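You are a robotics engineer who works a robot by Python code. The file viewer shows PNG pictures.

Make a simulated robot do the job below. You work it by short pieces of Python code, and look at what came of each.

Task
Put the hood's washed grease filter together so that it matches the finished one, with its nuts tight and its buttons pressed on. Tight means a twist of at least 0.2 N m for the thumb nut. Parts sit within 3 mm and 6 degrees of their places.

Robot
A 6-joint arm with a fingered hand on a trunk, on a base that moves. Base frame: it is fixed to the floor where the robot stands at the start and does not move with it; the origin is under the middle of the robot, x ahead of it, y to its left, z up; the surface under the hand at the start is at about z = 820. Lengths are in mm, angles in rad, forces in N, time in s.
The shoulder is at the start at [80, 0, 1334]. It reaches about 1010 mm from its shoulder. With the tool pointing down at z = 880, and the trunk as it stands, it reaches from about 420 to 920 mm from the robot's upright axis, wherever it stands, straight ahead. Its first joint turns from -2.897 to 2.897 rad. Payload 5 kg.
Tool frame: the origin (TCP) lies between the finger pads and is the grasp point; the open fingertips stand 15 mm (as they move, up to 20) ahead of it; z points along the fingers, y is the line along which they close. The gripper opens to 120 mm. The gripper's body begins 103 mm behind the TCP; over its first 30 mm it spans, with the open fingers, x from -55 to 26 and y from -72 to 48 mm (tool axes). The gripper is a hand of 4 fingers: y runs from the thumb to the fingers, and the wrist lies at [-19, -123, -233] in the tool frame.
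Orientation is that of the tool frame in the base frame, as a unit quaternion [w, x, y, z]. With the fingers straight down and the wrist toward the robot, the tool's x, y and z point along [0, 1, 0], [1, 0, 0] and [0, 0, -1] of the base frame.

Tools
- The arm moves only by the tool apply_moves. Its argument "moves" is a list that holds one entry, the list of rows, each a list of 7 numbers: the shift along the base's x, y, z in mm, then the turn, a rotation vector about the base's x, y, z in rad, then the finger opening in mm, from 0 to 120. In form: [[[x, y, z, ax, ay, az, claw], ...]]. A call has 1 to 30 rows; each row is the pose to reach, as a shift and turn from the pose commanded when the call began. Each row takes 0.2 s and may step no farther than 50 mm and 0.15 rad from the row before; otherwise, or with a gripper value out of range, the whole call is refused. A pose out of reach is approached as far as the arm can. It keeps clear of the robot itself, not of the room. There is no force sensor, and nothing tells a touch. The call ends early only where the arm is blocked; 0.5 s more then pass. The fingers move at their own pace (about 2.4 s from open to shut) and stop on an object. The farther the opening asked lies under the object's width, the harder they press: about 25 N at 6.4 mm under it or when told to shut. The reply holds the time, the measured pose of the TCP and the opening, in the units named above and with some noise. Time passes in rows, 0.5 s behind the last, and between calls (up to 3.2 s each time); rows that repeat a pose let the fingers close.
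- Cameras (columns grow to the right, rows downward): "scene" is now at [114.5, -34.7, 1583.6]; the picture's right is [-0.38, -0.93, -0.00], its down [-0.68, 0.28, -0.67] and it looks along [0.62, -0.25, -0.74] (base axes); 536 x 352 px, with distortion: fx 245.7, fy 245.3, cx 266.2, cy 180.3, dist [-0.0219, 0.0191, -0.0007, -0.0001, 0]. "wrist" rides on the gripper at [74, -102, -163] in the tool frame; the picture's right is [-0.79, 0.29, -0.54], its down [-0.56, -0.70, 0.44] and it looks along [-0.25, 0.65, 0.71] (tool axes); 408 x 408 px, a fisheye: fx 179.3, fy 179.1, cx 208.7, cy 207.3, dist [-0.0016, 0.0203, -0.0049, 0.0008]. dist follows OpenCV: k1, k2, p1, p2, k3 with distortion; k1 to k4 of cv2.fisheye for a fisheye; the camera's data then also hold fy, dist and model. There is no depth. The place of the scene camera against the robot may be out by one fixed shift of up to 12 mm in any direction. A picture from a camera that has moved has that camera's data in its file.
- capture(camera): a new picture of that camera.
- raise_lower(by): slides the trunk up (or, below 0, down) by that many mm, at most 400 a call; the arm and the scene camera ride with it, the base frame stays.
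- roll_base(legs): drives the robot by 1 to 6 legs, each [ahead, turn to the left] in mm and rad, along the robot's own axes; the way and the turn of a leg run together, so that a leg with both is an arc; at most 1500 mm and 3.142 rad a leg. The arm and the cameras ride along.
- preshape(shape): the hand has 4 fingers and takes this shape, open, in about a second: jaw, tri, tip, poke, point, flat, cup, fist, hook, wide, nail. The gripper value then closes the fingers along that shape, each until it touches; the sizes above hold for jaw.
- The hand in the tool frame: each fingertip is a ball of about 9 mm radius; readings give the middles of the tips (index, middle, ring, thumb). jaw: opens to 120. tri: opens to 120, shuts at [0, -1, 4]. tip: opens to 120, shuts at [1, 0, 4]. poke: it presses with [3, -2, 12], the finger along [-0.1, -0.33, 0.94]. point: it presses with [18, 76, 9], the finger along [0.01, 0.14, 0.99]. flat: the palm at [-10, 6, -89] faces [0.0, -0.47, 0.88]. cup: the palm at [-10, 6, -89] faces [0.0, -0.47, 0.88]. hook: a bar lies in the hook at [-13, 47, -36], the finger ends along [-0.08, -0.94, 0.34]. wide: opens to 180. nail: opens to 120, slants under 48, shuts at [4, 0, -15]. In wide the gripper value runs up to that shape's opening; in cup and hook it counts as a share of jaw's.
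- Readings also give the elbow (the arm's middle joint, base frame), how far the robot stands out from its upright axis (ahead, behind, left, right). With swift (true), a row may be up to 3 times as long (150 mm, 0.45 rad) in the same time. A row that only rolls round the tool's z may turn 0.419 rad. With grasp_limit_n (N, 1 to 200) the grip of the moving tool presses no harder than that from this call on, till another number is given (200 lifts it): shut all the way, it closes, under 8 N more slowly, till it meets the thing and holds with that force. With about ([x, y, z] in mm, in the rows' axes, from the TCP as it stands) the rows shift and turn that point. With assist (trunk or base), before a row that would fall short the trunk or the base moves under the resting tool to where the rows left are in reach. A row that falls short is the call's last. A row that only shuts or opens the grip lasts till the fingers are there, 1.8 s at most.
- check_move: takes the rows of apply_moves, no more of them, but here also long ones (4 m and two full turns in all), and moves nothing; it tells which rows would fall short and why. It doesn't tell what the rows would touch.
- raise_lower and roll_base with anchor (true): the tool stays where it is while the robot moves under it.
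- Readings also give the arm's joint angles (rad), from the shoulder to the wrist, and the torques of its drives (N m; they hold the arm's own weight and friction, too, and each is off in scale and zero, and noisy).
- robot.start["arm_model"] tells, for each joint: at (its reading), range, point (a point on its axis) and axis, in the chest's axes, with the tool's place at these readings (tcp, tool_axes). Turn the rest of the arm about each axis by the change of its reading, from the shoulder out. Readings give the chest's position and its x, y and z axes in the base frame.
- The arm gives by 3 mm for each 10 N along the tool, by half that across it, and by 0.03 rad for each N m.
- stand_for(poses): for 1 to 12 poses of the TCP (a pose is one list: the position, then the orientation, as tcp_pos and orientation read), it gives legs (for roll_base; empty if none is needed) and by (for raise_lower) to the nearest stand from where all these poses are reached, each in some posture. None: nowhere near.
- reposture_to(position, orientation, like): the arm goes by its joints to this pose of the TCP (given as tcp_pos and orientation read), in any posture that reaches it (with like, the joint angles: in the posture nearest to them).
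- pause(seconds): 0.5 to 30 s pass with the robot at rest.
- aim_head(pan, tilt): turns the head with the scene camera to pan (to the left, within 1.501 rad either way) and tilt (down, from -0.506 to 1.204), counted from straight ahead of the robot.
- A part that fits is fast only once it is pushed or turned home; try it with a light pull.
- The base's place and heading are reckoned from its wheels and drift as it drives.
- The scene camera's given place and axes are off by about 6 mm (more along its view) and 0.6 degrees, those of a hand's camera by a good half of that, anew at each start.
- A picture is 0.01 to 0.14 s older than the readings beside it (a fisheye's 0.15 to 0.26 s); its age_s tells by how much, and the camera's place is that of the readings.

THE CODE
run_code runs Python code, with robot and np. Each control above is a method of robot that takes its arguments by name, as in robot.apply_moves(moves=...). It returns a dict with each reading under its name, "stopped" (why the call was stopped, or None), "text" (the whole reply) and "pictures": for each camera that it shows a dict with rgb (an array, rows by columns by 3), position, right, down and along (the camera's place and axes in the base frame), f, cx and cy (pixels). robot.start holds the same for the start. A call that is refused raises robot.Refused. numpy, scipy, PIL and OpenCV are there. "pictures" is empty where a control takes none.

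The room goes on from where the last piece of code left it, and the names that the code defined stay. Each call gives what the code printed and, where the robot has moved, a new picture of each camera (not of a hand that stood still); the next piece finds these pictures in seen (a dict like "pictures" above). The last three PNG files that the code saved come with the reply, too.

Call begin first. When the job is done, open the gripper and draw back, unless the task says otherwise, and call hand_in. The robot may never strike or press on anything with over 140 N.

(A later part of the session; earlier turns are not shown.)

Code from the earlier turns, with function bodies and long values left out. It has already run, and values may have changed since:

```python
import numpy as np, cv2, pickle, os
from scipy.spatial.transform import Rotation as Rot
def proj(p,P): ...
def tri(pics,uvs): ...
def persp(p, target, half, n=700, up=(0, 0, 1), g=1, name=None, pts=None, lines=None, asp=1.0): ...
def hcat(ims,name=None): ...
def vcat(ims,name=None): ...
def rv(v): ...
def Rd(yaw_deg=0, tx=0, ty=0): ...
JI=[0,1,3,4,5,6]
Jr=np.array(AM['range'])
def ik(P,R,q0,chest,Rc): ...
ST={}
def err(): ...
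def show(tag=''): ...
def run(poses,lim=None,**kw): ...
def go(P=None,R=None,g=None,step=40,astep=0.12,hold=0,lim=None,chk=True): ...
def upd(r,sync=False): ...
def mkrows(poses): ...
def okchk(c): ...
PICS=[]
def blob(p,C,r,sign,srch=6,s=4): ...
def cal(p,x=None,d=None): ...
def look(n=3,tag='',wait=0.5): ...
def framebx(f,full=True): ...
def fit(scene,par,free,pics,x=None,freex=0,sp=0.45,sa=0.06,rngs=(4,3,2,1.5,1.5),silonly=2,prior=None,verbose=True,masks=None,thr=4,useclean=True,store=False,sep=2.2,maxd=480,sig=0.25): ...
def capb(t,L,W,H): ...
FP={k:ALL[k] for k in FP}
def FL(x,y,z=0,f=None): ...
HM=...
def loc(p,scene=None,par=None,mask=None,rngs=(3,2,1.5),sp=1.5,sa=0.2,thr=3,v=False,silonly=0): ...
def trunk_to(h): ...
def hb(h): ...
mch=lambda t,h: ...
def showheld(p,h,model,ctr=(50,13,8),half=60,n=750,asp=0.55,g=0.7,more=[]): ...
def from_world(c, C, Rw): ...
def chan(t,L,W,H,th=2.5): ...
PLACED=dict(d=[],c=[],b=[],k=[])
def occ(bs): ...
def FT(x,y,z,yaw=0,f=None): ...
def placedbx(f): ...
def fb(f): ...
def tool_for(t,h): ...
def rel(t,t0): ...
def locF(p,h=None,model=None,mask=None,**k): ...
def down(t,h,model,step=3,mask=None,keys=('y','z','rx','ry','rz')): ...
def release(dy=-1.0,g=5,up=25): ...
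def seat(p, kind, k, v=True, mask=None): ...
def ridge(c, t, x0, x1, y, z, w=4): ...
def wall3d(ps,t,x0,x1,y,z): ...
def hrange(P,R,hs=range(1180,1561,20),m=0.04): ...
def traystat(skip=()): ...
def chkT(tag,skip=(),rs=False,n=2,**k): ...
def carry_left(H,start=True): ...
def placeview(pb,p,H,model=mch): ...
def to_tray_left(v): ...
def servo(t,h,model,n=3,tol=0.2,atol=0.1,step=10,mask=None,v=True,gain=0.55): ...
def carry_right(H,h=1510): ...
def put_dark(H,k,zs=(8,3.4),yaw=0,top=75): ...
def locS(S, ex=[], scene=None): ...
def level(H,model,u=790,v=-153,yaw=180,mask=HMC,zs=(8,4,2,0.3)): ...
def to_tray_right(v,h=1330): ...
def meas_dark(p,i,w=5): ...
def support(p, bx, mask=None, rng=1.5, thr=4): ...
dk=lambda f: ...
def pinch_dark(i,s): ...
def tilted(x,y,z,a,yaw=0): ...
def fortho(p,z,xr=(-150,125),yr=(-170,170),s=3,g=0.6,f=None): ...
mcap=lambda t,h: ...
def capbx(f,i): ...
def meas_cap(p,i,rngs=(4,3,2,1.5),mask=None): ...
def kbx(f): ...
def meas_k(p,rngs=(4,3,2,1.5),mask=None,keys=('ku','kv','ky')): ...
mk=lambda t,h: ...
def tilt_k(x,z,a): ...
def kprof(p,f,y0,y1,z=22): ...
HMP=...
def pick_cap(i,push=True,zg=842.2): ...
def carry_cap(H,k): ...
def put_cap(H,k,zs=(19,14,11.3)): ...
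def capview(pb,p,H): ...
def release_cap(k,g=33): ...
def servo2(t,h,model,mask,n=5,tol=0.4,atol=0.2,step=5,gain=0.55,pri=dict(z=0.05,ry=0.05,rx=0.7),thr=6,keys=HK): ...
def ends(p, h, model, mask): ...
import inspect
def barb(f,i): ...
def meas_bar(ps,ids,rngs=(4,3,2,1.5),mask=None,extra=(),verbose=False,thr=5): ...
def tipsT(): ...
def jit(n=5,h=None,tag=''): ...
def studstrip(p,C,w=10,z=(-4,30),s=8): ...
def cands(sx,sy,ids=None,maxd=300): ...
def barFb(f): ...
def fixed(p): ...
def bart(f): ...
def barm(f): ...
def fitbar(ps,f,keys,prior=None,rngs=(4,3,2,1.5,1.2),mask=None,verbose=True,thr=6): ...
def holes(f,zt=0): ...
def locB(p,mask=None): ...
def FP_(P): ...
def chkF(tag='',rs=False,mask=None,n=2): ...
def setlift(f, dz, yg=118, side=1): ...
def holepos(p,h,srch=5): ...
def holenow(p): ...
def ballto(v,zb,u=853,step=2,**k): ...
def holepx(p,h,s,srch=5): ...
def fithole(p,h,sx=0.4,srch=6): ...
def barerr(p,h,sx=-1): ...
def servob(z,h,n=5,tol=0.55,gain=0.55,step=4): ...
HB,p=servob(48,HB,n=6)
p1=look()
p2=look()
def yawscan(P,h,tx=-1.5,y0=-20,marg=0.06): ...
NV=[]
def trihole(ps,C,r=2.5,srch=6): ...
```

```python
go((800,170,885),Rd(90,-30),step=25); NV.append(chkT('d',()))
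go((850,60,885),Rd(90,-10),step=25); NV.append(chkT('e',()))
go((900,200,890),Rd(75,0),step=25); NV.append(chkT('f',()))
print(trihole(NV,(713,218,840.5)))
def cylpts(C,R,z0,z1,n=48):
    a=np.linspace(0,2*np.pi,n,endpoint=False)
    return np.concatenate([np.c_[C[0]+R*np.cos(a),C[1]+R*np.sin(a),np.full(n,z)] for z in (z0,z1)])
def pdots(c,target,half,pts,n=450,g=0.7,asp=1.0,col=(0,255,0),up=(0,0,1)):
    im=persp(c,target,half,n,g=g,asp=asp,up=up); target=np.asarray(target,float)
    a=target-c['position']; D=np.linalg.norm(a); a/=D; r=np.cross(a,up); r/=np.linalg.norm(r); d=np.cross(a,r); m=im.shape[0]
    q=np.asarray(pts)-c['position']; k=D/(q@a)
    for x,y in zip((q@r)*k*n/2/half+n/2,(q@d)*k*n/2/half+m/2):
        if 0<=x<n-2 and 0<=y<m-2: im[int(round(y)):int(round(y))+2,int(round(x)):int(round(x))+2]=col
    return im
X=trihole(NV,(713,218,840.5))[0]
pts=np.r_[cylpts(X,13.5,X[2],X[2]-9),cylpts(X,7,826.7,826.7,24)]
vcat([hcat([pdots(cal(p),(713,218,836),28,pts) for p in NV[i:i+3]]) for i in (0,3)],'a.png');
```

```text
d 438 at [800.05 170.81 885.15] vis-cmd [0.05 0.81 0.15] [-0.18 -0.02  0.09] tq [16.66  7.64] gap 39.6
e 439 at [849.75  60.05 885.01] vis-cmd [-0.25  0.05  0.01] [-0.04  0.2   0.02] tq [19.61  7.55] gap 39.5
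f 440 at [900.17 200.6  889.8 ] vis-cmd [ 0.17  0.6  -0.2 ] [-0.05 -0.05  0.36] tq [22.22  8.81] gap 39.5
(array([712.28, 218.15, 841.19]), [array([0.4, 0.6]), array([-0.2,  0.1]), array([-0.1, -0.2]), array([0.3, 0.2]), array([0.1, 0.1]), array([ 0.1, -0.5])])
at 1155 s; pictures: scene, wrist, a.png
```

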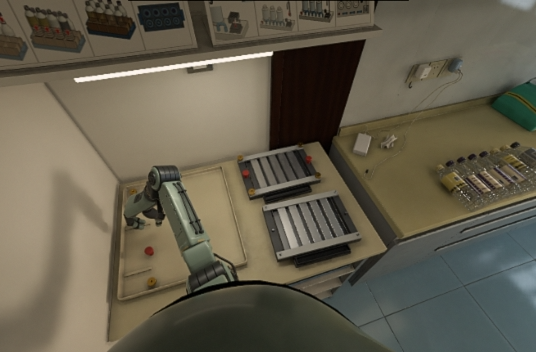

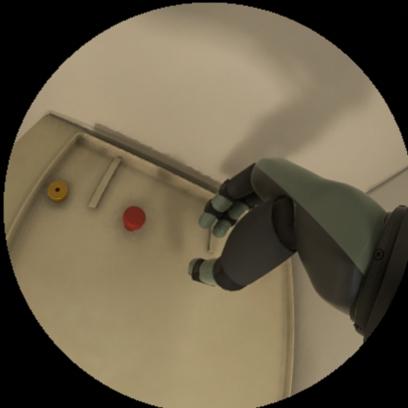

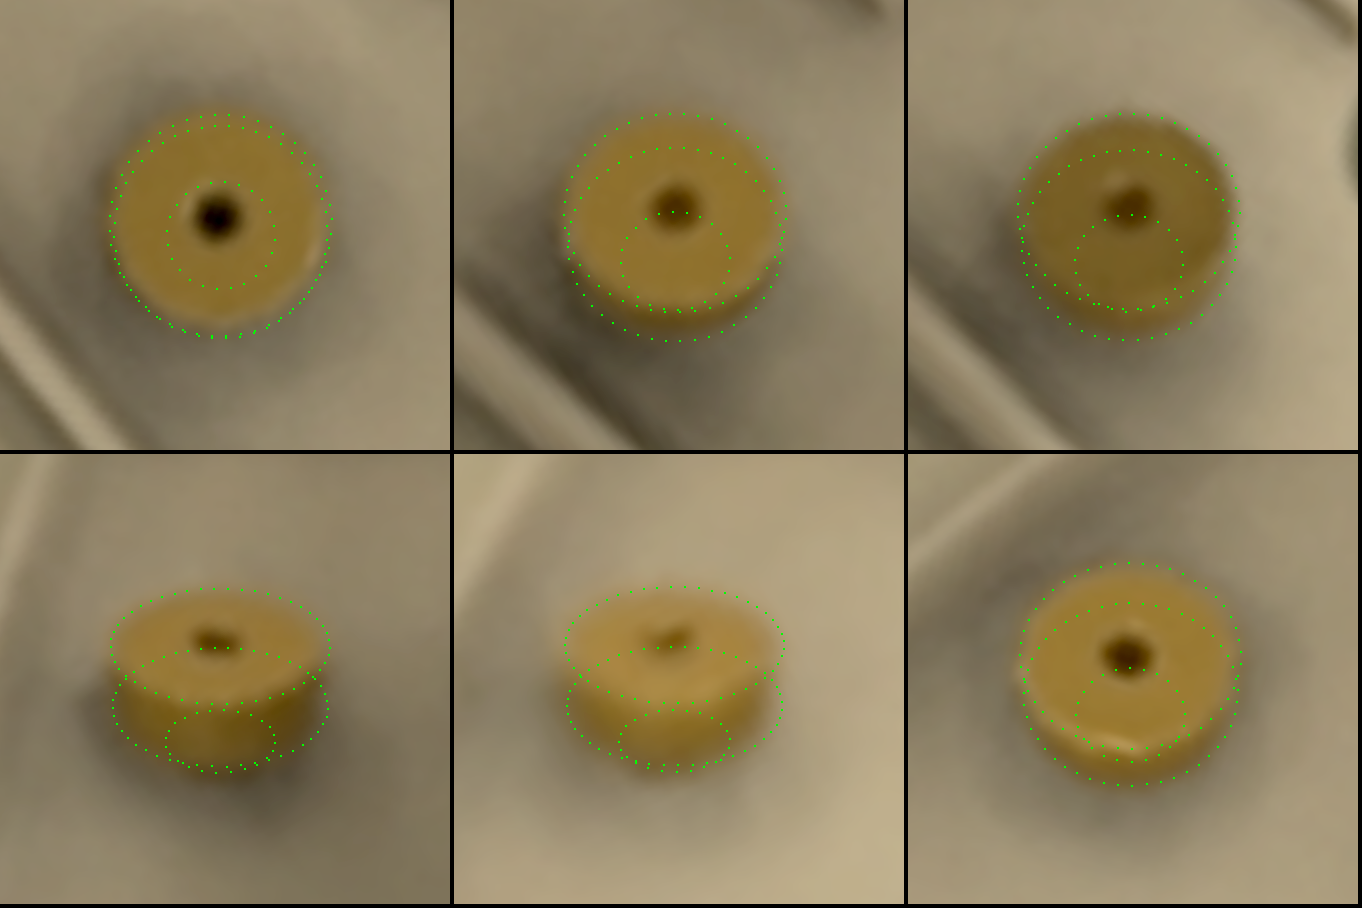

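```python
def tipw(): return ST['tips'][[0,1,3]]
N=np.array([712.7,217.7,841.4]); Rg=Rd(90,-1.5)
go(N+[0,-1.5,35],Rg,g=36,step=25); p=chkT('35',(),rs=True)
go(N+[0,-1.5,12],Rg,step=6); p1=chkT('12',())
b_=blob(cal(p1),N,2.5,-1,5); print(b_)
go(N+[0,-1.5,0.8],Rg,step=3); p2=chkT('low',()); print(blob(cal(p2),N,2.5,-1,4))
go(g=0,lim=12,hold=3); pc=chkT('closed',()); print(tipw(),blob(cal(pc),N,2.5,-1,4))
go(ST['cP']+[0,0,10],step=3); go(ST['cP']+[0,0,35],step=10); pl=look(n=4); print(tipw(),ST['gap'])
def toolview(p,ctr=(0,0,0),half=30,n=450,g=0.7,pts=None):
    c=cal(p); C=c['P']+c['R']@np.array(ctr,float)
    return pdots(c,C,half,np.zeros((0,3)) if pts is None else c['P']+np.asarray(pts)@c['R'].T,n,g,up=-c['R'][:,2])
hcat([toolview(q,pts=[[0,0,0]]) for q in (p2,pc,pl)],'a.png');
```

```text
35 441 at [712.12 216.83 876.92] vis-cmd [-0.58  0.63  0.52] [0.1  0.2  0.14] tq [14.38  7.76] gap 37.7
12 442 at [713.19 216.56 854.1 ] vis-cmd [0.49 0.36 0.7 ] [-0.14 -0.23  0.1 ] tq [13.34  8.24] gap 37.7
(array([712.26, 217.84, 841.4 ]), np.float64(12.793697828343877))
low 443 at [713.62 216.39 842.27] vis-cmd [0.92 0.19 0.07] [-0.16 -0.2   0.06] tq [12.83  7.76] gap 37.7
(array([712.13, 217.43, 841.4 ]), np.float64(11.178380410335457))
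closed 444 at [713.4  216.35 842.16] vis-cmd [ 0.7   0.15 -0.04] [-0.15 -0.19  0.1 ] tq [13.    8.22] gap 18.4
[[ 11.1  18.6   5.3]
 [-10.5  18.4   4.7]
 [  0.5 -19.    2.6]] (array([711.96, 218.06, 841.4 ]), np.float64(9.919136126090287))
[[ 11.1  18.6   5.3]
 [-11.6  18.1   4.3]
 [  0.5 -19.    2.6]] 18.9
at 1166 s; pictures: scene, wrist, a.png
```

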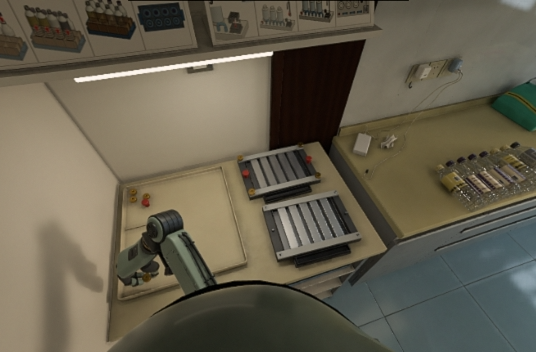

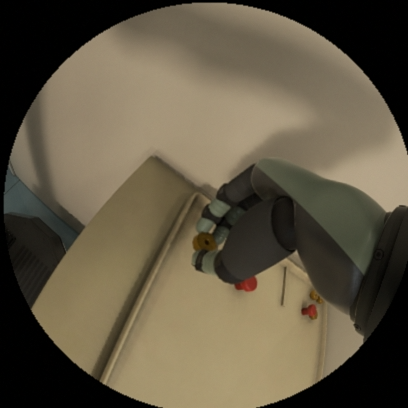

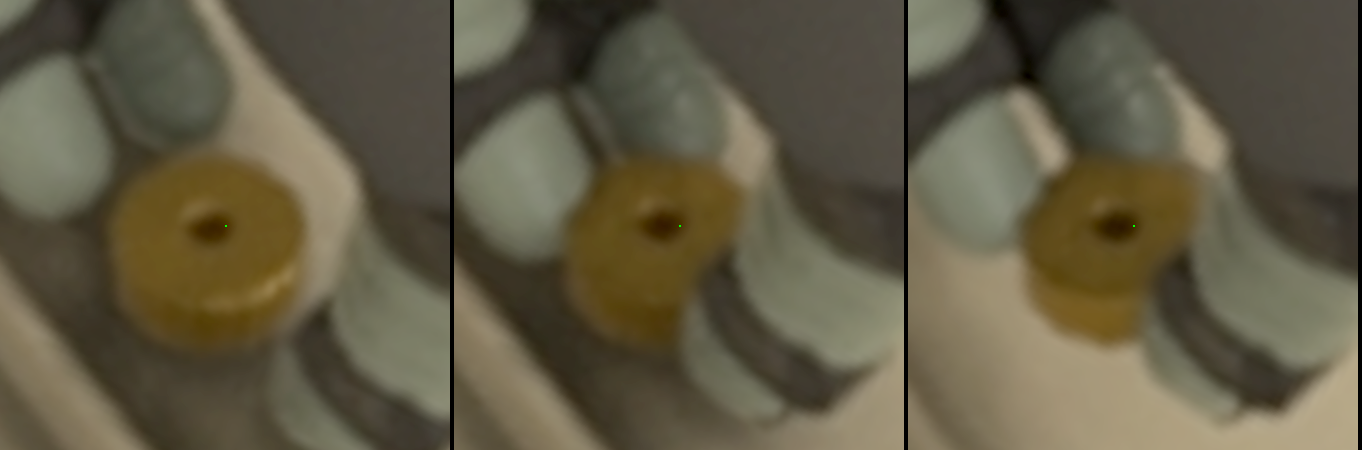

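```python
def nutT(c,h):
    # pose of the nut: origin at the middle of its top face, z up; h in tool axes
    return (c['P']+c['R']@np.array([h['x'],h['y'],h['z']]),c['R']@rv(np.radians([h['rx'],h['ry'],0]))@np.diag([1.,-1,-1]))
def nutpts(t,R=13.5,T_=8.,Hh=14.7,rc=8,n=48):
    l=np.r_[cylpts((0,0),R,0,-T_,n),cylpts((0,0),rc,-Hh,-Hh,n//2),cylpts((0,0),2.8,0,0,10)]
    return t[0]+l@t[1].T
def nut_from(c,C):
    l=c['R'].T@(np.array(C)-c['P']); z=c['R'].T@np.array([0,0,-1.])
    return dict(x=l[0],y=l[1],z=l[2],rx=np.degrees(np.arctan2(-z[1],z[2])),ry=np.degrees(np.arcsin(z[0])))
def shownut(p,h,half=24,n=560,g=0.6):
    c=cal(p); t=nutT(c,h); return pdots(c,t[0]-t[1][:,2]*4,half,nutpts(t),n,g,up=-c['R'][:,2])
HN=nut_from(cal(pc),blob(cal(pc),N,2.5,-1,4)[0]); print(HN)
H2=nut_from(cal(p2),blob(cal(p2),N,2.5,-1,4)[0])
hcat([shownut(p2,H2,n=500),shownut(pc,HN,n=500),shownut(pl,HN,n=500)],'a.png');
```

```text
{'x': np.float64(1.4408021543463139), 'y': np.float64(1.6876931766800956), 'z': np.float64(0.791125280550343), 'rx': np.float64(1.3536429103413454), 'ry': np.float64(0.18685977688893912)}
at 1166 s; pictures: a.png
```

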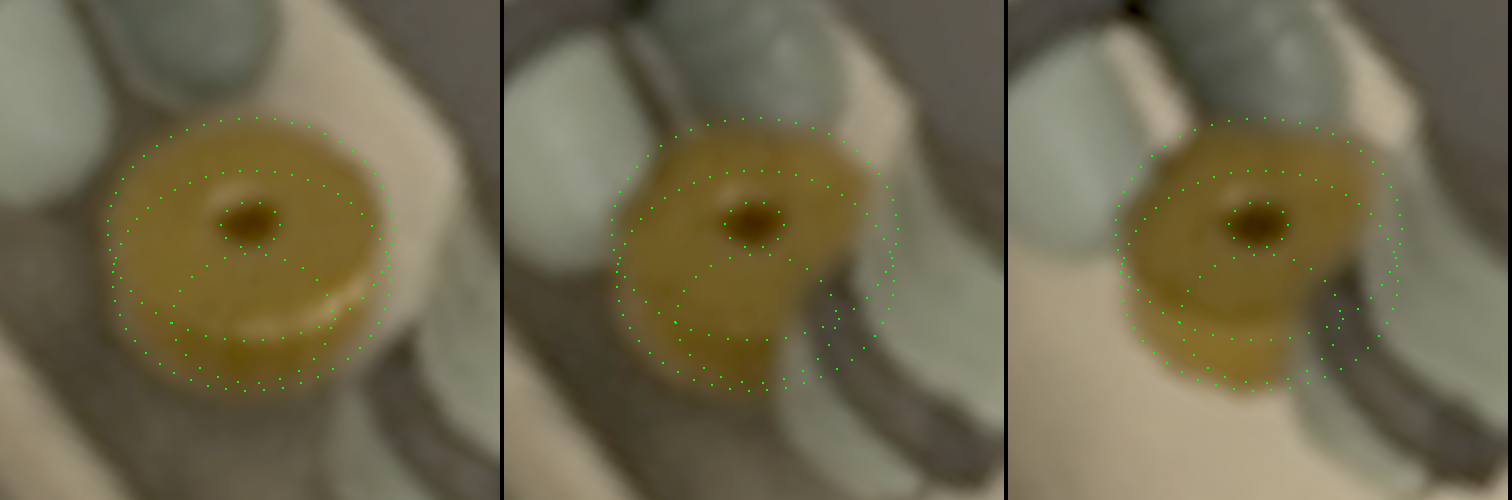

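```python
def nut_tool(C,yaw,h):
    # tool pose that puts the nut's top middle at C, upright, with the hand at this yaw
    Rn=Rd(yaw); R=Rn@rv(np.radians([h['rx'],h['ry'],0])).T
    return np.array(C)-R@np.array([h['x'],h['y'],h['z']]),R
def nutfit(p,h,srch=4):
    # where the hole is seen, at the known depth along the tool
    c=cal(p); t=nutT(c,h); b_,s=blob(c,t[0],2.5,-1,srch); r=c['R'].T@(b_-c['position']); o=c['R'].T@(c['position']-c['P'])
    l=o+r*(h['z']-o[2])/r[2]; hh=dict(h); hh.update(x=l[0],y=l[1]); return hh,s
go((760,100,930),Rd(80,-1.5),step=30); trunk_to(1495); go((840,-150,930),Rd(70,-1.5),step=30)
SX,SY=1,1
def S_(z,dx=0,dy=0): return FL(98*SX+dx,146*SY+dy,z)
go(*nut_tool(S_(90),70,HN),step=20); p=look(n=3); P,R=locF(p,mask=HMP); print(P-ST['cP'],p['d']); h,s=nutfit(p,HN); print(h,s)
show()
hcat([shownut(p,h,n=450),persp(cal(p),S_(55),50,700,g=0.7,pts=[S_(44.5),S_(32.3)])],'a.png');
```

```text
[ 0.85  1.18 -0.72] [ 0.07  0.32 -0.92 -0.04 -0.04  0.02]
{'x': np.float64(1.3884002548716694), 'y': np.float64(1.7688794245476913), 'z': np.float64(0.791125280550343), 'rx': np.float64(1.3536429103413454), 'ry': np.float64(0.18685977688893912)} 13.787069451126332
 P [ 862.41 -224.    912.8 ] err [ 1.34  1.04 -0.46] [ 0.   -0.13 -0.2 ] gap 19.2 q [ 0.55  0.51  1.13  0.67 -1.75 -1.7 ] el [ 545. -166. 1158.]
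at 1173 s; pictures: scene, wrist, a.png
```

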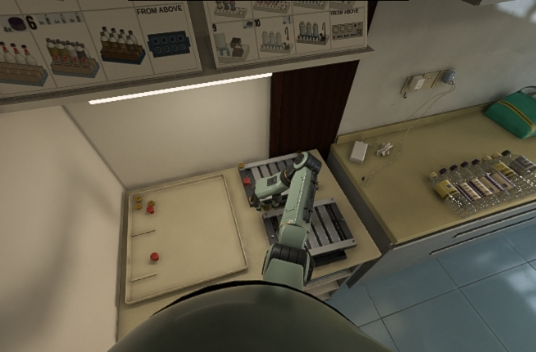

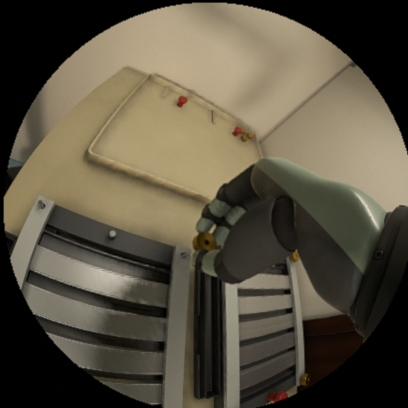

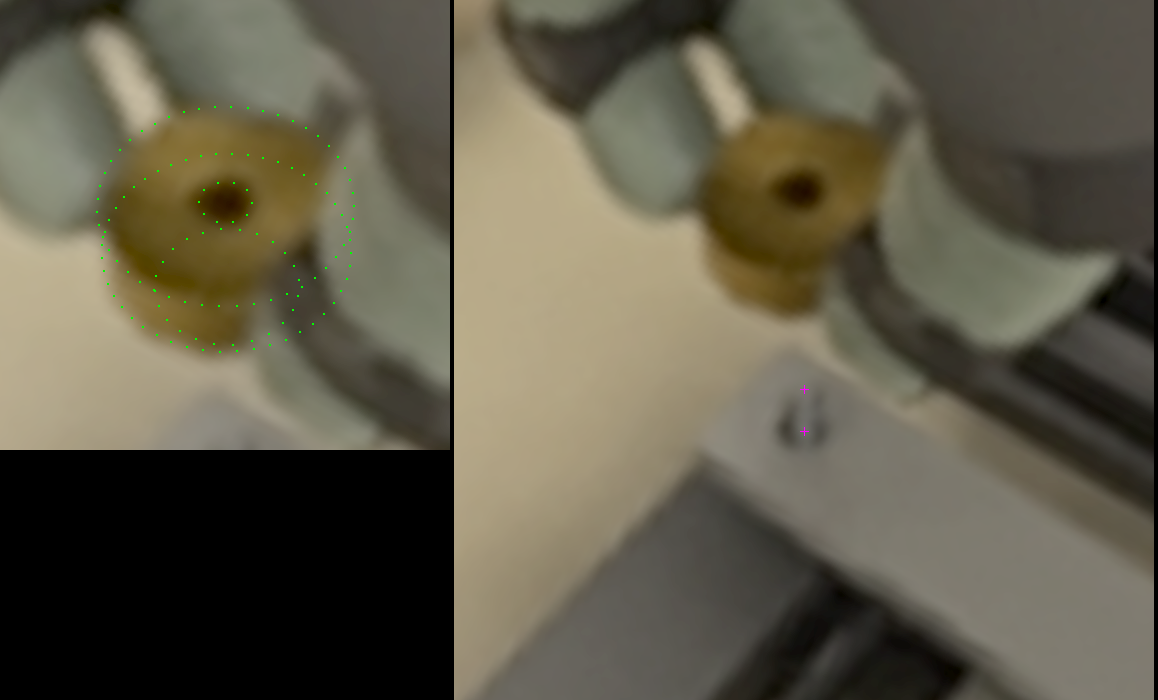

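```python
def turn_poses(Cf,y0,y1,h,g,dy=6.0):
    n=int(np.ceil(abs(y1-y0)/dy)); out=[]
    for k in range(1,n+1):
        y=y0+(y1-y0)*k/n; P,R=nut_tool(Cf(y,k/n),y,h); out.append((P,R,g))
    return out
go(*nut_tool(S_(70),76,HN),step=10)
CAL=[]; y=76
t0=ST['r']['text']
for y1 in (70,45,20,-5,-30,-55,-80,-105,-130):
    ps=turn_poses(lambda y,s:S_(70),y,y1,HN,0)
    c=robot.check_move(moves=[mkrows(ps)])
    if not okchk(c): print(c['text']); break
    run(ps); y=y1; p=look(n=3); P,R=locF(p,mask=HMP); h,s=nutfit(p,HN)
    t=nutT(cal(p),h); e=FP_(t[0])-FP_(S_(70)); CAL.append((y,p,e))
    print(y,'nut err',e,'tilt',np.degrees(t[1][:2,2]),'yawerr %.2f'%np.degrees(Rot.from_matrix(R@ST['cR'].T).as_rotvec()[2]),'inhand %.2f %.2f'%(h['x'],h['y']),'rd',ST['P']-ST['cP'],'q',ST['q'][JI],'tq',ST['tq'][4:])
print(ST['r']['text'][:300])
```

```text
70 nut err [-3.16  1.17 -1.71] tilt [-0.05 -0.16] yawerr 0.13 inhand 1.31 1.72 rd [-0.58  0.94 -0.16] q [ 0.55  0.52  1.06  0.66 -1.71 -1.74] tq [ 1.13 -0.62 -0.03]
45 nut err [ 0.69  0.3  -1.09] tilt [-0.13 -0.12] yawerr -0.18 inhand 1.48 1.78 rd [ 0.87  0.66 -0.06] q [ 0.57  0.35  1.33  0.66 -1.53 -1.35] tq [ 1.3   0.   -0.05]
20 nut err [-0.4   1.01  0.03] tilt [-0.  0.] yawerr 0.19 inhand 1.60 0.63 rd [ 0.59 -0.19  0.24] q [ 0.54  0.21  1.53  0.52 -1.32 -0.92] tq [ 1.1   0.54 -0.17]
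-5 nut err [-0.27  0.7  -1.37] tilt [-0.11  0.32] yawerr 0.15 inhand 1.67 0.36 rd [ 0.84 -0.13  0.44] q [ 0.45  0.11  1.66  0.25 -1.15 -0.4 ] tq [ 0.48  1.05 -0.02]
-30 nut err [-0.39  1.65 -0.04] tilt [ 0.02 -0.06] yawerr 0.18 inhand 1.68 0.63 rd [0.7  0.41 1.04] q [ 0.31  0.08  1.71 -0.14 -1.13  0.21] tq [-0.28  1.27  0.01]
-55 nut err [-0.33  1.56  0.59] tilt [0.17 0.05] yawerr 0.02 inhand 1.33 0.79 rd [ 0.96 -0.5   0.54] q [ 0.18  0.12  1.65 -0.46 -1.29  0.78] tq [-0.98  0.99 -0.14]
-80 nut err [ 0.16  1.18 -0.26] tilt [0.08 0.23] yawerr 0.08 inhand 1.63 1.21 rd [ 0.67 -0.19  0.54] q [ 0.1   0.23  1.5  -0.64 -1.53  1.24] tq [-1.35  0.4   0.01]
-105 nut err [ 1.2   0.53 -0.1 ] tilt [-0.    0.03] yawerr -0.17 inhand 1.77 1.37 rd [0.75 0.52 0.64] q [ 0.08  0.38  1.29 -0.67 -1.75  1.64] tq [-1.51 -0.28 -0.15]
-130 nut err [1.67 1.69 0.36] tilt [-0.2  -0.16] yawerr -0.10 inhand 1.95 1.21 rd [0.89 0.03 0.24] q [ 0.1   0.55  1.02 -0.58 -1.92  2.05] tq [-1.22 -0.95 -0.05]
time: 1190.6
tcp_pos: [795.8, -396.3, 893.5]
orientation: [0.008, 0.898, -0.439, -0.005]
finger_gap: 19.4
shape: tri
fingertips: [[10.9, 19.3, 4.0], [-11.2, 16.7, 4.2], [-32.6, -5.5, -77.8], [0.6, -18.5, 2.5]]
joint angles: [0.105, 0.545, 0.0, 1.019, -0.578, -1.915, 2.053]
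joint torques: [1.17, 23.8
at 1191 s; pictures: scene, wrist
```

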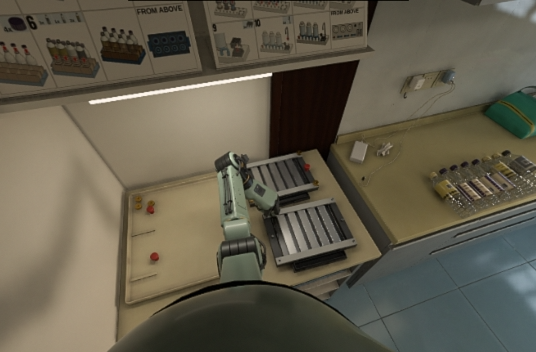

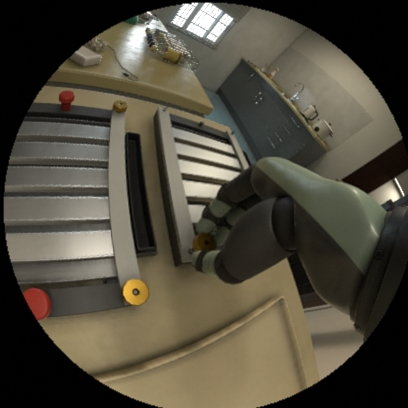

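```python
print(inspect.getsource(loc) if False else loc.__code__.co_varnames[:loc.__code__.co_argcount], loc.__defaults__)
AS=dict(FP)
for k in range(5): AS.update({f'cy{k}':88.-44*k,f'cw{k}':0.,f'cz{k}':24.2})
for s,n in ((1,'f'),(-1,'n')): AS.update({'bx'+n:98.*s,'by'+n:0.,'bw'+n:0.,'bz'+n:32.3})
AS.update(cW=30.,bW=24.2,bL=316.,bT=8.)
def asbx(f):
    o=framebx(f)
    for k in range(6): o+=occ(chan(FT(0,110-44*k,2,0,f),180,30,13.3,2.7))
    for k in range(5): o+=capb(FT(0,f[f'cy{k}'],f[f'cz{k}']-13.6,f[f'cw{k}'],f),206,f['cW'],13.6)
    for n in 'fn': o+=capb(FT(f['bx'+n],f['by'+n],f['bz'+n]-f['bT'],90+f['bw'+n],f),f['bL'],f['bW'],f['bT'])
    o+=occ(capb(FT(-128.7,0,2,90,f),198,24,20))
    return o
pp=[c[1] for c in CAL]+[PICS[i] for i in (433,434)]
print([p['id'] for p in pp])
keys=['u','v','yaw']+[f'{a}{k}' for k in range(5) for a in ('cy','cw','cz')]+[a+n for n in 'fn' for a in ('bx','by','bw','bz')]+['cW','bW','bL']
for p in pp: p.pop('d',None)
AS2,_,Dd=fit(asbx,AS,keys,pp,rngs=(3,2,1.5,1.2),silonly=0,masks=[HMP]*9+[HM]*2,thr=5,sep=1.5,store=True,verbose=2)
for y,p,e in CAL:
    h,s=nutfit(p,HN); print(y,(nutT(cal(p),h)[0]-S_(70))@FT(0,0,0)[1])
```

```text
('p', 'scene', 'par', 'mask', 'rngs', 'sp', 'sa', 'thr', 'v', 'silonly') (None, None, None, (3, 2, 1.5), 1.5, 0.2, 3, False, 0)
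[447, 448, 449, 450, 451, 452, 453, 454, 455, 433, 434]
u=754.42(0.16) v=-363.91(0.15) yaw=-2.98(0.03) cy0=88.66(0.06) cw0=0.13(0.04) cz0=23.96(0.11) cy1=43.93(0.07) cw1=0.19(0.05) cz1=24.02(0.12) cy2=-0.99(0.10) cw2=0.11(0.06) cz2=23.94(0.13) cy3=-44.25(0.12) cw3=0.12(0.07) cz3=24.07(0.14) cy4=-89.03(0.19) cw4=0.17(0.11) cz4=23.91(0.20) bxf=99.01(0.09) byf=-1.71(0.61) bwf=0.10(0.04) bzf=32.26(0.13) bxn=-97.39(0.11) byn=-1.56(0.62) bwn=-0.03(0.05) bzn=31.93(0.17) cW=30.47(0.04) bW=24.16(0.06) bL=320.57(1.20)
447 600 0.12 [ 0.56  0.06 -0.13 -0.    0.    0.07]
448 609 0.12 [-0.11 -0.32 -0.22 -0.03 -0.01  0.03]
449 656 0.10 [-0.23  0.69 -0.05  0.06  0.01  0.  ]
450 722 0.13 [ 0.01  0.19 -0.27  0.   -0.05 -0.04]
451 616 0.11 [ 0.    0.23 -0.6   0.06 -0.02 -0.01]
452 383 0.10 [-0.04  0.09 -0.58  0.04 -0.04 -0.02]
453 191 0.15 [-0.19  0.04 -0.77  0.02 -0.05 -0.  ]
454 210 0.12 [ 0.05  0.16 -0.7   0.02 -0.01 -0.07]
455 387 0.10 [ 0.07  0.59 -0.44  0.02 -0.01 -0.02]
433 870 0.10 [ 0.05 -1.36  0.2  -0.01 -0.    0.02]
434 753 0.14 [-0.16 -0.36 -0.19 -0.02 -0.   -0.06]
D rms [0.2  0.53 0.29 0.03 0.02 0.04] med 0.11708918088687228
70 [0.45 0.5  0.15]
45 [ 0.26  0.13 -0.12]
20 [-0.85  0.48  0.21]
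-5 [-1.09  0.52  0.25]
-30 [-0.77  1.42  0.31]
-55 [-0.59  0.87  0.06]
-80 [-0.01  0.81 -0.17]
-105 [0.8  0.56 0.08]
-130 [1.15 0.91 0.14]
at 1191 s; pictures: none, as the robot has not moved
```

```python
AS=dict(AS2); AS.update(bL=316.,byf=0.,byn=0.); FP.update({k:AS[k] for k in ('u','v','yaw')})
Fx,Fy,Fz=FT(0,0,0)[1].T
EXTRA=[]
def locA(p,mask=None,**k):
    p.pop('d',None); return loc(p,lambda f:asbx(f)+occ(EXTRA),AS,mask=HMP if mask is None else mask,**k)
def nutnow(h,n=3):
    p=look(n=n); P,R=locA(p); hh,s=nutfit(p,h); t=nutT(cal(p),hh)
    return p,P,R,hh,(t[0]-S_(0))@FT(0,0,0)[1],s
def servon(z,yaw,h,n=6,tol=0.35,step=4):
    cmd=S_(z)
    for i in range(n):
        go(*nut_tool(cmd,yaw,HN),step=step); p,P,R,hh,e,s=nutnow(h)
        print('servo',p['id'],e,'inhand %.2f %.2f'%(hh['x'],hh['y']),ST['tq'][[1,3]])
        if np.abs(e[:2]).max()<tol: break
        d=Fx*e[0]+Fy*e[1]+Fz*(e[2]-z)*0.8; cmd=cmd-d*(0.9 if np.abs(e[:2]).max()>1.2 else 0.55)
    return cmd,p
ps=turn_poses(lambda y,s:S_(70),-130,72,HN,0,dy=7); run(ps)
cmd,p=servon(62.5,70,HN)
hcat([shownut(p,HN,n=450),persp(cal(p),S_(45),35,600,g=0.7,pts=[S_(62.5),S_(32.3)])],'a.png');
```

```text
servo 456 [ 0.01 -0.52 62.7 ] inhand 1.81 1.18 [23.11  7.7 ]
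servo 457 [-1.19 -0.18 62.5 ] inhand 1.84 1.23 [23.12  7.58]
servo 458 [ 0.09 -0.49 62.3 ] inhand 1.83 1.31 [22.65  7.23]
servo 459 [-0.02 -0.48 62.19] inhand 1.82 1.26 [23.38  7.42]
servo 460 [ 0.24  0.49 62.86] inhand 1.87 1.28 [23.59  7.21]
servo 461 [ 0.33  0.35 62.61] inhand 1.85 1.27 [23.25  7.04]
at 1202 s; pictures: scene, wrist, a.png
```

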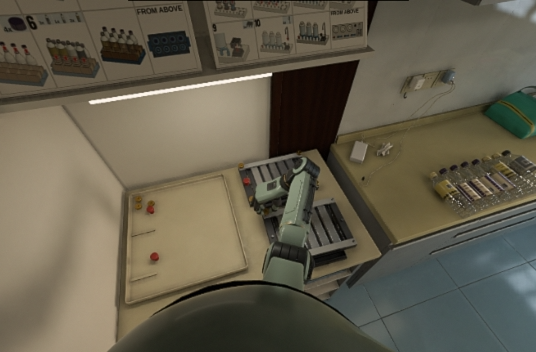

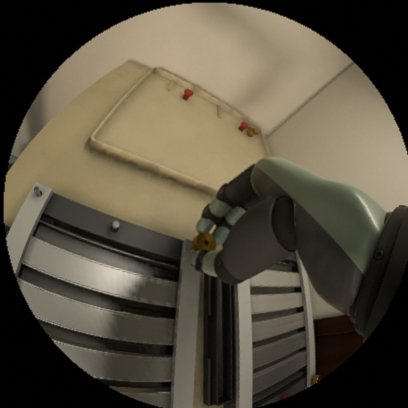

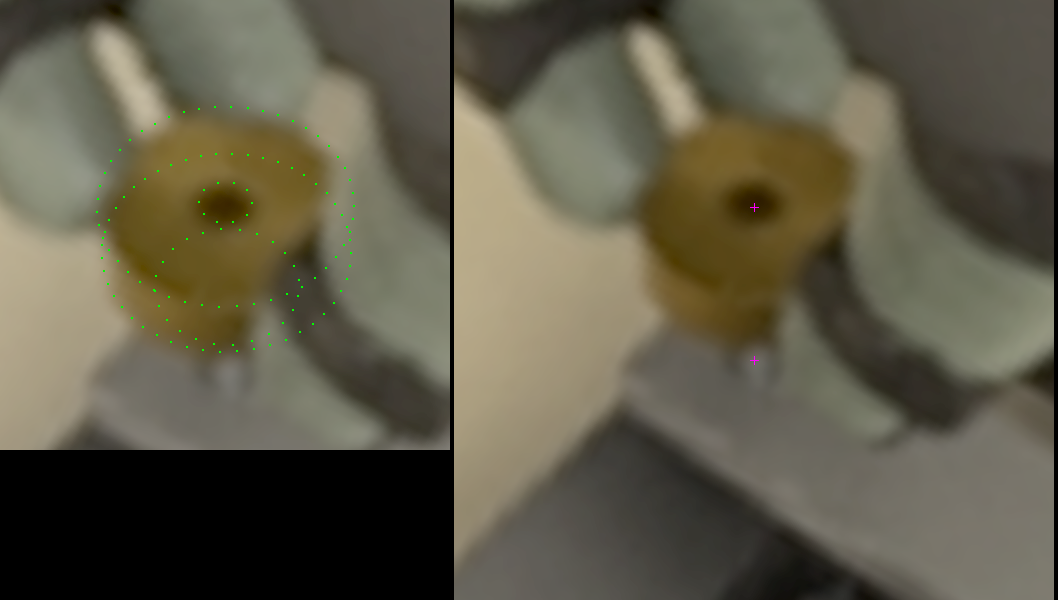

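```python
def tqavg(n=4):
    a=[]
    for i in range(n):
        r=robot.capture(camera='wrist') if False else robot.pause(seconds=0.5); upd(r); a.append(ST['tq'])
    return np.mean(a,0)
cmd0=cmd.copy(); ims=[]
for k in range(1,7):
    c_=cmd0-[0,0,1.5*k]; go(*nut_tool(c_,70,HN),step=1.5); p,P,R,hh,e,s=nutnow(HN)
    print('zc %.1f'%(62.5-1.5*k),e,'inhand %.2f %.2f'%(hh['x'],hh['y']),ST['tq'][JI],ST['gap'])
    ims.append(shownut(p,HN,n=250))
    if e[2]-(62.5-1.5*k)>1.2 or np.hypot(hh['x']-1.85,hh['y']-1.27)>1.0: break
hcat(ims,'a.png');
```

```text
zc 61.0 [-0.49  0.42 60.98] inhand 1.83 1.22 [ 0.75 23.8   7.32  1.22 -0.68 -0.07] 19.5
zc 59.5 [-0.27  0.34 59.35] inhand 1.85 1.24 [ 1.16 23.63  8.15  1.13 -0.71  0.  ] 19.5
zc 58.0 [-0.19  0.31 58.18] inhand 1.86 1.26 [ 0.89 23.18  7.57  1.18 -0.69 -0.01] 19.5
zc 56.5 [-0.21  0.18 56.43] inhand 1.83 1.27 [ 0.76 23.44  7.46  1.24 -0.63 -0.03] 19.5
zc 55.0 [-0.23  0.17 54.61] inhand 1.81 1.26 [ 0.83 23.17  7.59  1.18 -0.7  -0.03] 19.5
zc 53.5 [-0.14  0.05 53.38] inhand 1.79 1.20 [ 0.4  23.19  7.11  1.24 -0.71  0.02] 19.5
at 1209 s; pictures: scene, wrist, a.png
```

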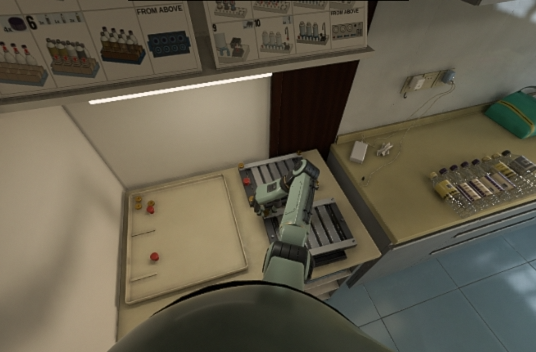

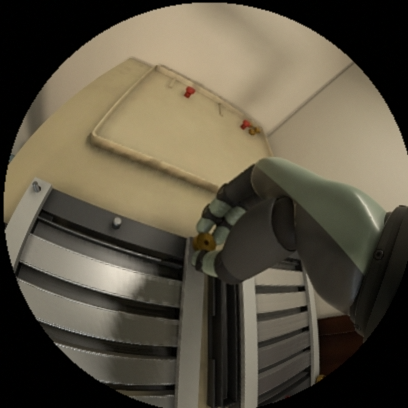

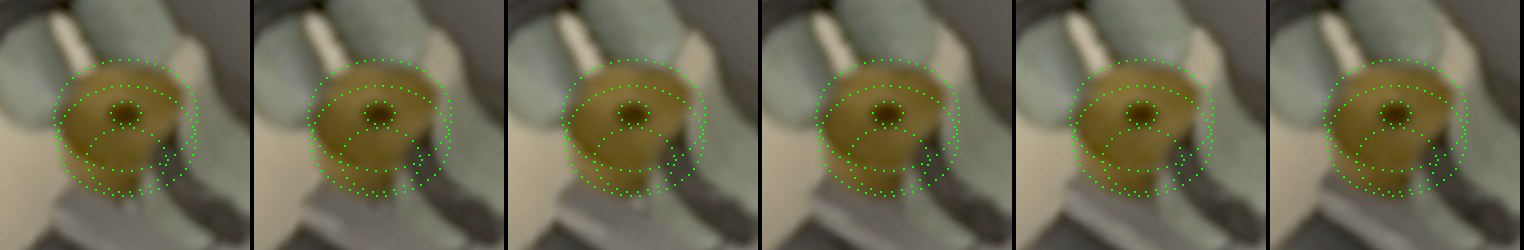

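```python
ims=[]
for zc in np.arange(52.5,45.9,-1):
    c_=cmd0-[0,0,62.5-zc]; go(*nut_tool(c_,70,HN),step=1.5); p,P,R,hh,e,s=nutnow(HN)
    print('zc %.1f'%zc,e,'inhand %.2f %.2f'%(hh['x'],hh['y']),ST['tq'][JI],ST['gap'])
    ims.append(shownut(p,HN,n=250))
    if e[2]-zc>0.9 or np.hypot(hh['x']-1.85,hh['y']-1.27)>0.7: break
hcat(ims,'a.png');
```

```text
zc 52.5 [-0.19 -0.17 51.88] inhand 1.79 1.18 [ 0.3  23.87  7.48  1.35 -0.61 -0.04] 19.5
zc 51.5 [-0.28 -0.07 51.75] inhand 1.92 1.28 [ 1.15 23.48  7.61  1.2  -0.47 -0.12] 19.5
zc 50.5 [ 0.26 -0.07 51.45] inhand 1.42 1.44 [ 0.97 22.49  6.45  0.86 -0.4  -0.08] 19.5
at 1212 s; pictures: scene, wrist, a.png
```

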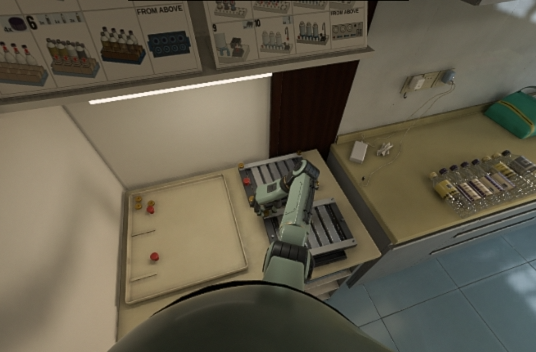

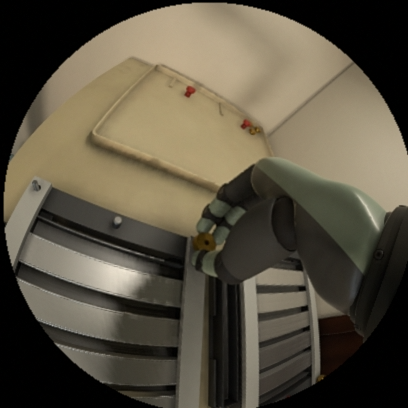

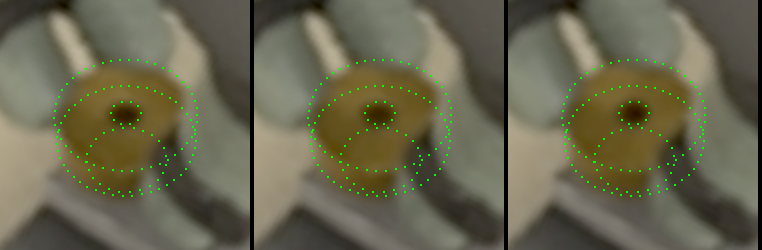

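```python
HN.update(x=1.8,y=1.25)
CY=np.array([c[0] for c in CAL])[::-1]; CE=np.array([cal(c[1])['P']-c[1]['cP'] for c in CAL])[::-1]; print(np.c_[CY,CE])
def mkcorr(CY,CE):
    A=lambda y:np.c_[np.ones_like(y),y/100,(y/100)**2]
    co=np.linalg.lstsq(A(CY.astype(float)),CE,rcond=None)[0]
    return lambda y:(A(np.array([float(y)]))@co)[0]
corr=mkcorr(CY,CE); print([corr(y) for y in (70,0,-130)], cmd0-S_(62.5))
def stroke(y0,y1,z0,z1,g=0,dy=6.5,lim=None):
    return run(turn_poses(lambda y,s:S_(z0+(z1-z0)*s)-corr(y),y0,y1,HN,g,dy),lim=lim)
y=70; zc=50.7; LOG=[]
for y1 in (50,20,-20,-60,-95,-130):
    z1=zc-(y-y1)/360*1.0; stroke(y,y1,zc,z1); y=y1; zc=z1
    p,P,R,hh,e,s=nutnow(HN); ye=np.degrees(Rot.from_matrix(R@ST['cR'].T).as_rotvec()[2])
    print(y,'zc %.2f'%zc,e,'inhand %.2f %.2f'%(hh['x'],hh['y']),'yawerr %.2f'%ye,ST['tq'][JI],ST['gap']); LOG.append(p)
    if np.abs(e[:2]).max()>2 or ye>1.0: break
hcat([shownut(p,HN,n=250) for p in LOG],'a.png');
```

```text
[[-130.      0.51    0.81    0.16]
 [-105.      0.43    0.3     0.09]
 [ -80.     -0.08    0.3    -0.16]
 [ -55.      0.07    0.23    0.08]
 [ -30.      0.1     0.71    0.33]
 [  -5.      0.24    0.23    0.28]
 [  20.      0.23    0.74    0.24]
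 [  45.      0.22    0.03   -0.13]
 [  70.      0.35    0.49    0.15]]
[array([0.4 , 0.43, 0.09]), array([0.11, 0.36, 0.15]), array([0.46, 0.59, 0.05])] [ 0.32  0.44 -0.07]
50 zc 50.64 [-0.07  0.09 51.3 ] inhand 1.46 1.63 yawerr 0.02 [ 1.84 20.35  6.81  0.62 -0.02 -0.09] 19.5
20 zc 50.56 [-0.76  0.64 52.32] inhand 1.84 1.22 yawerr 0.28 [ 1.23 17.79  8.79  0.74  0.68 -0.11] 19.5
-20 zc 50.45 [-0.16  0.53 51.24] inhand 1.95 1.01 yawerr 0.20 [ 1.39 15.53  8.94 -0.08  1.13 -0.17] 19.3
-60 zc 50.34 [-0.22 -0.21 50.18] inhand 1.35 1.40 yawerr 0.22 [ 1.63 14.45  7.71 -1.08  0.4  -0.14] 19.4
-95 zc 50.24 [ 0.45 -0.26 50.09] inhand 2.03 1.24 yawerr 0.01 [ 1.32 18.05  7.19 -1.85 -0.43 -0.02] 19.3
-130 zc 50.14 [ 0.77  0.79 50.75] inhand 2.12 0.84 yawerr -0.10 [ 1.3  20.    5.64 -1.13 -1.89 -0.14] 18.9
at 1224 s; pictures: scene, wrist, a.png
```

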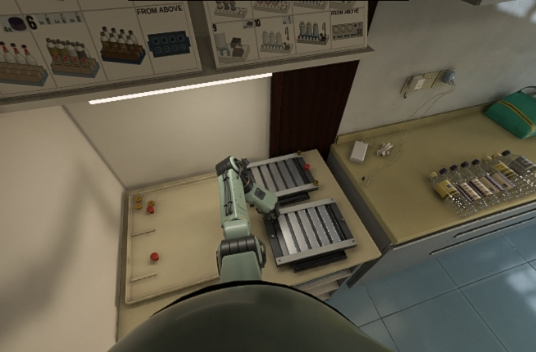

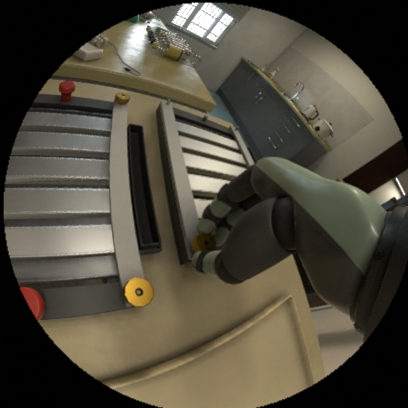

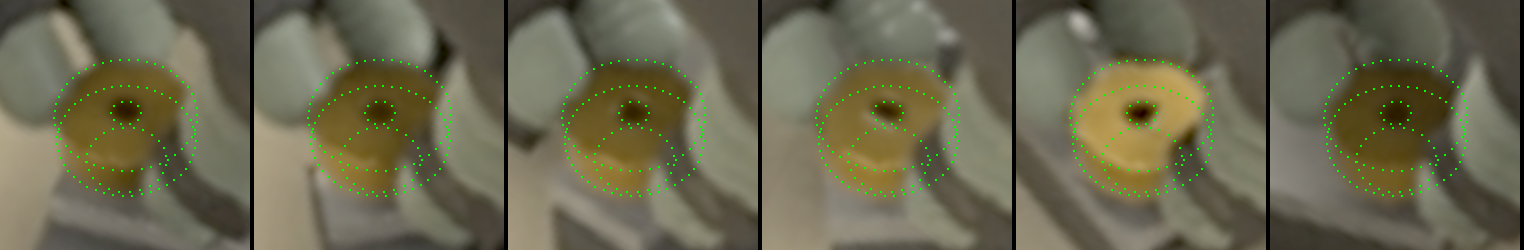

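```python
def at(z,y,**k): return go(*nut_tool(S_(z)-corr(y),y,HN),**k)
at(53.2,-130,step=1); p,P,R,hh,e,s=nutnow(HN); print('pull',e,'inhand %.2f %.2f'%(hh['x'],hh['y']),ST['tq'][JI])
at(51.0,-130,step=1); go(g=34,hold=2)
def backstroke(y0,y1,z,views=(),g=34):
    ps=[];y=y0
    for yv in list(views)+[y1]:
        if yv!=y: stroke(y,yv,z,z,g=g,dy=7.5); y=yv
        if len(views): p=look(n=2); locA(p,mask=HM); ps.append(p)
    return ps
def nutz(ps,z):
    X,r=trihole(ps,S_(z),srch=4); return (X-S_(0))@FT(0,0,0)[1],np.abs(r).max()
ps=backstroke(-130,70,51,views=(-130,-80,-30,20)); print(nutz(ps,51))
hcat([persp(cal(p),S_(45),25,300,g=0.7,pts=[S_(51)]) for p in ps],'a.png');
```

```text
pull [ 1.21  1.39 51.41] inhand 2.43 0.04 [ 1.64 24.98  8.05 -1.92 -1.34  0.  ]
(array([ 0.3,  0.4, 50.5]), np.float64(0.4))
at 1238 s; pictures: scene, wrist, a.png
```

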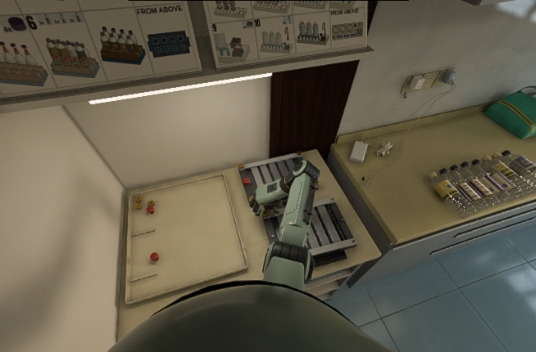

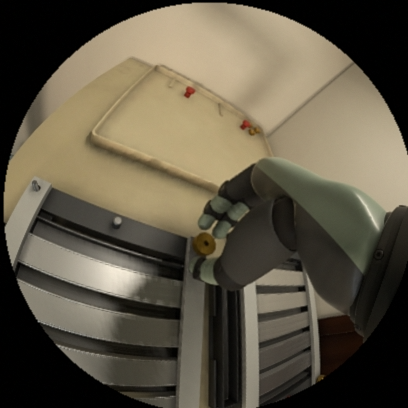

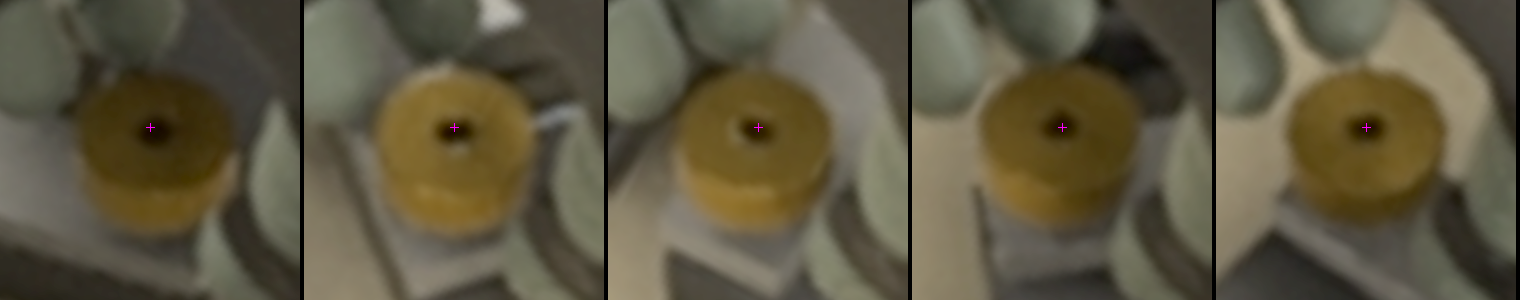

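```python
def screw(y0,y1,ztop,pitch=1.5,lim=12,sub=40,press=0.2,verbose=True,stop=None):
    at(ztop-press,y0,step=2); go(g=0,lim=lim,hold=2)
    y=y0; z=ztop-press; rows=[]
    n=int(np.ceil(abs(y1-y0)/sub))
    for k in range(0,n+1):
        if k:
            yn=y0+(y1-y0)*k/n; zn=z-abs(yn-y)/360*pitch; stroke(y,yn,z,zn); y=yn; z=zn
        e,a=err(); t=ST['tips']
        rows.append(np.r_[y,ST['tq'][6],a[2],t[0,0],t[1,0],t[3,0],ST['gap']])
        if verbose: print('  y %.0f J6 %.2f J2 %.1f yawerr %.2f tipx %s gap %.1f dz %.1f'%(y,ST['tq'][6],ST['tq'][1],a[2],t[[0,1,3],0],ST['gap'],e[2]))
        if stop is not None and k and stop(rows): print('  stop'); break
    return y,z,np.array(rows)
y,z,rows=screw(70,-130,50.5)
go(g=34,hold=2); ps=backstroke(y,70,z,views=(-130,-80,-30,20)); print(nutz(ps,z))
```

```text
y 70 J6 -0.14 J2 23.5 yawerr 0.05 tipx [ 10.9 -12.5  -0.1] gap 21.6 dz -0.4
  y 30 J6 -0.02 J2 19.1 yawerr 0.17 tipx [ 10.9 -11.9  -0.3] gap 19.1 dz -0.7
  y -10 J6 -0.19 J2 15.3 yawerr 0.09 tipx [ 11.5 -11.9  -0.4] gap 19.5 dz 0.6
  y -50 J6 -0.10 J2 15.7 yawerr -0.13 tipx [ 11.2 -11.9  -1.1] gap 19.5 dz 1.1
  y -90 J6 -0.05 J2 18.4 yawerr 0.16 tipx [ 11.2 -11.9  -1.1] gap 18.0 dz 1.0
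  y -130 J6 -0.01 J2 22.3 yawerr -0.00 tipx [ 11.2 -11.9  -1.1] gap 18.8 dz -0.4
(array([ 0.27,  0.43, 50.08]), np.float64(0.4))
at 1261 s; pictures: scene, wrist
```

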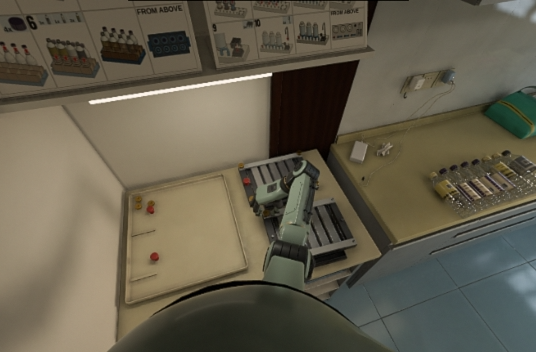

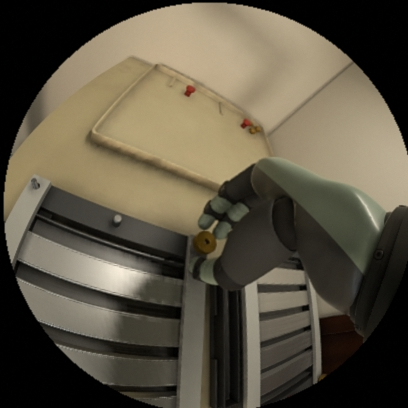

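```python
stall=lambda rows:abs(rows[-1][1]+0.08)>0.22
zt=50.08
for it in range(4):
    y,z,rows=screw(70,-130,zt,pitch=1.0,stop=stall,verbose=False); print('J6',rows[:,1],'yawerr',rows[:,2],'tipx',rows[-1,3:6])
    if stall(rows): break
    go(g=34,hold=2); ps=backstroke(y,70,z,views=(-130,-30)); X,r=nutz(ps,z); print(X,r); zt=X[2]
```

```text
stop
J6 [-0.08 -0.1   0.04  0.01  0.13  0.25] yawerr [ 0.16 -0.24  0.08 -0.13  0.28  0.04] tipx [ 10.4 -12.4   1.5]
at 1272 s; pictures: scene, wrist
```

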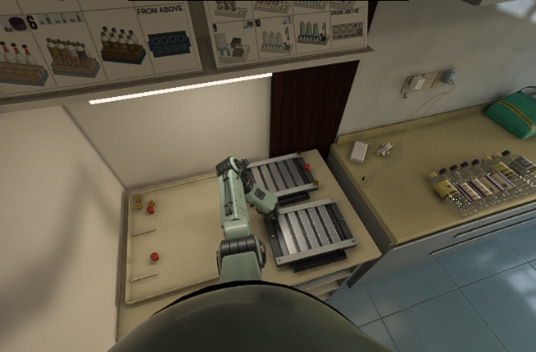

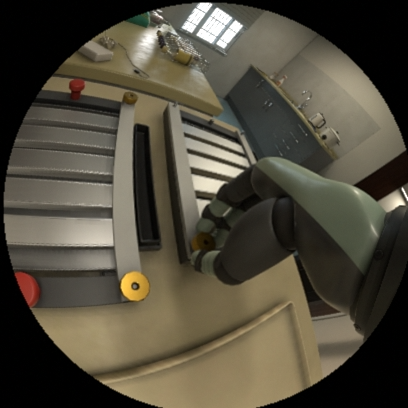

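```python
print(tqavg(6)[JI]); p,P,R,hh,e,s=nutnow(HN); print(e,hh,P-ST['cP'],np.degrees(Rot.from_matrix(R@ST['cR'].T).as_rotvec()),ST['tips'])
go(g=34,hold=2); print(tqavg(6)[JI])
ps=backstroke(y,70,z,views=(-130,-80,-30,20)); X,r=nutz(ps,z); print(X,r,[q['d'].round(1) for q in ps])
vcat([hcat([persp(cal(q),S_(45),25,300,g=0.7,pts=[S_(X[2])]) for q in ps]),hcat([shownut(p,HN,n=300),ps[0]['rgb'],p['rgb']])],'a.png');
```

```text
[ 2.23 25.11  7.57 -2.09 -0.25  0.17]
[ 0.54  0.74 49.26] {'x': np.float64(3.141540631223151), 'y': np.float64(1.0981490377915293), 'z': np.float64(0.791125280550343), 'rx': np.float64(1.3536429103413454), 'ry': np.float64(0.18685977688893912)} [-0.08  2.04  0.  ] [ 0.3   0.14 -0.03] [[ 11.3  19.4   4.4]
 [-10.3  15.    4. ]
 [-33.   -4.7 -78.2]
 [  1.5 -19.3   3.7]]
[ 0.78 23.58  6.72 -1.25 -0.95 -0.02]
[ 0.35  0.34 49.4 ] 0.4 [array([ 0.3,  0.8, -0.2,  0. , -0. , -0. ]), array([-0.7,  0.2, -1. , -0. , -0. ,  0.1]), array([ 0.2, -0.5, -0.7, -0. , -0. ,  0.1]), array([-0.4,  0.2,  0.9,  0.1, -0. ,  0. ]), array([-0.3, -0.9, -0.3, -0. ,  0.1,  0.1])]
at 1291 s; pictures: scene, wrist, a.png
```

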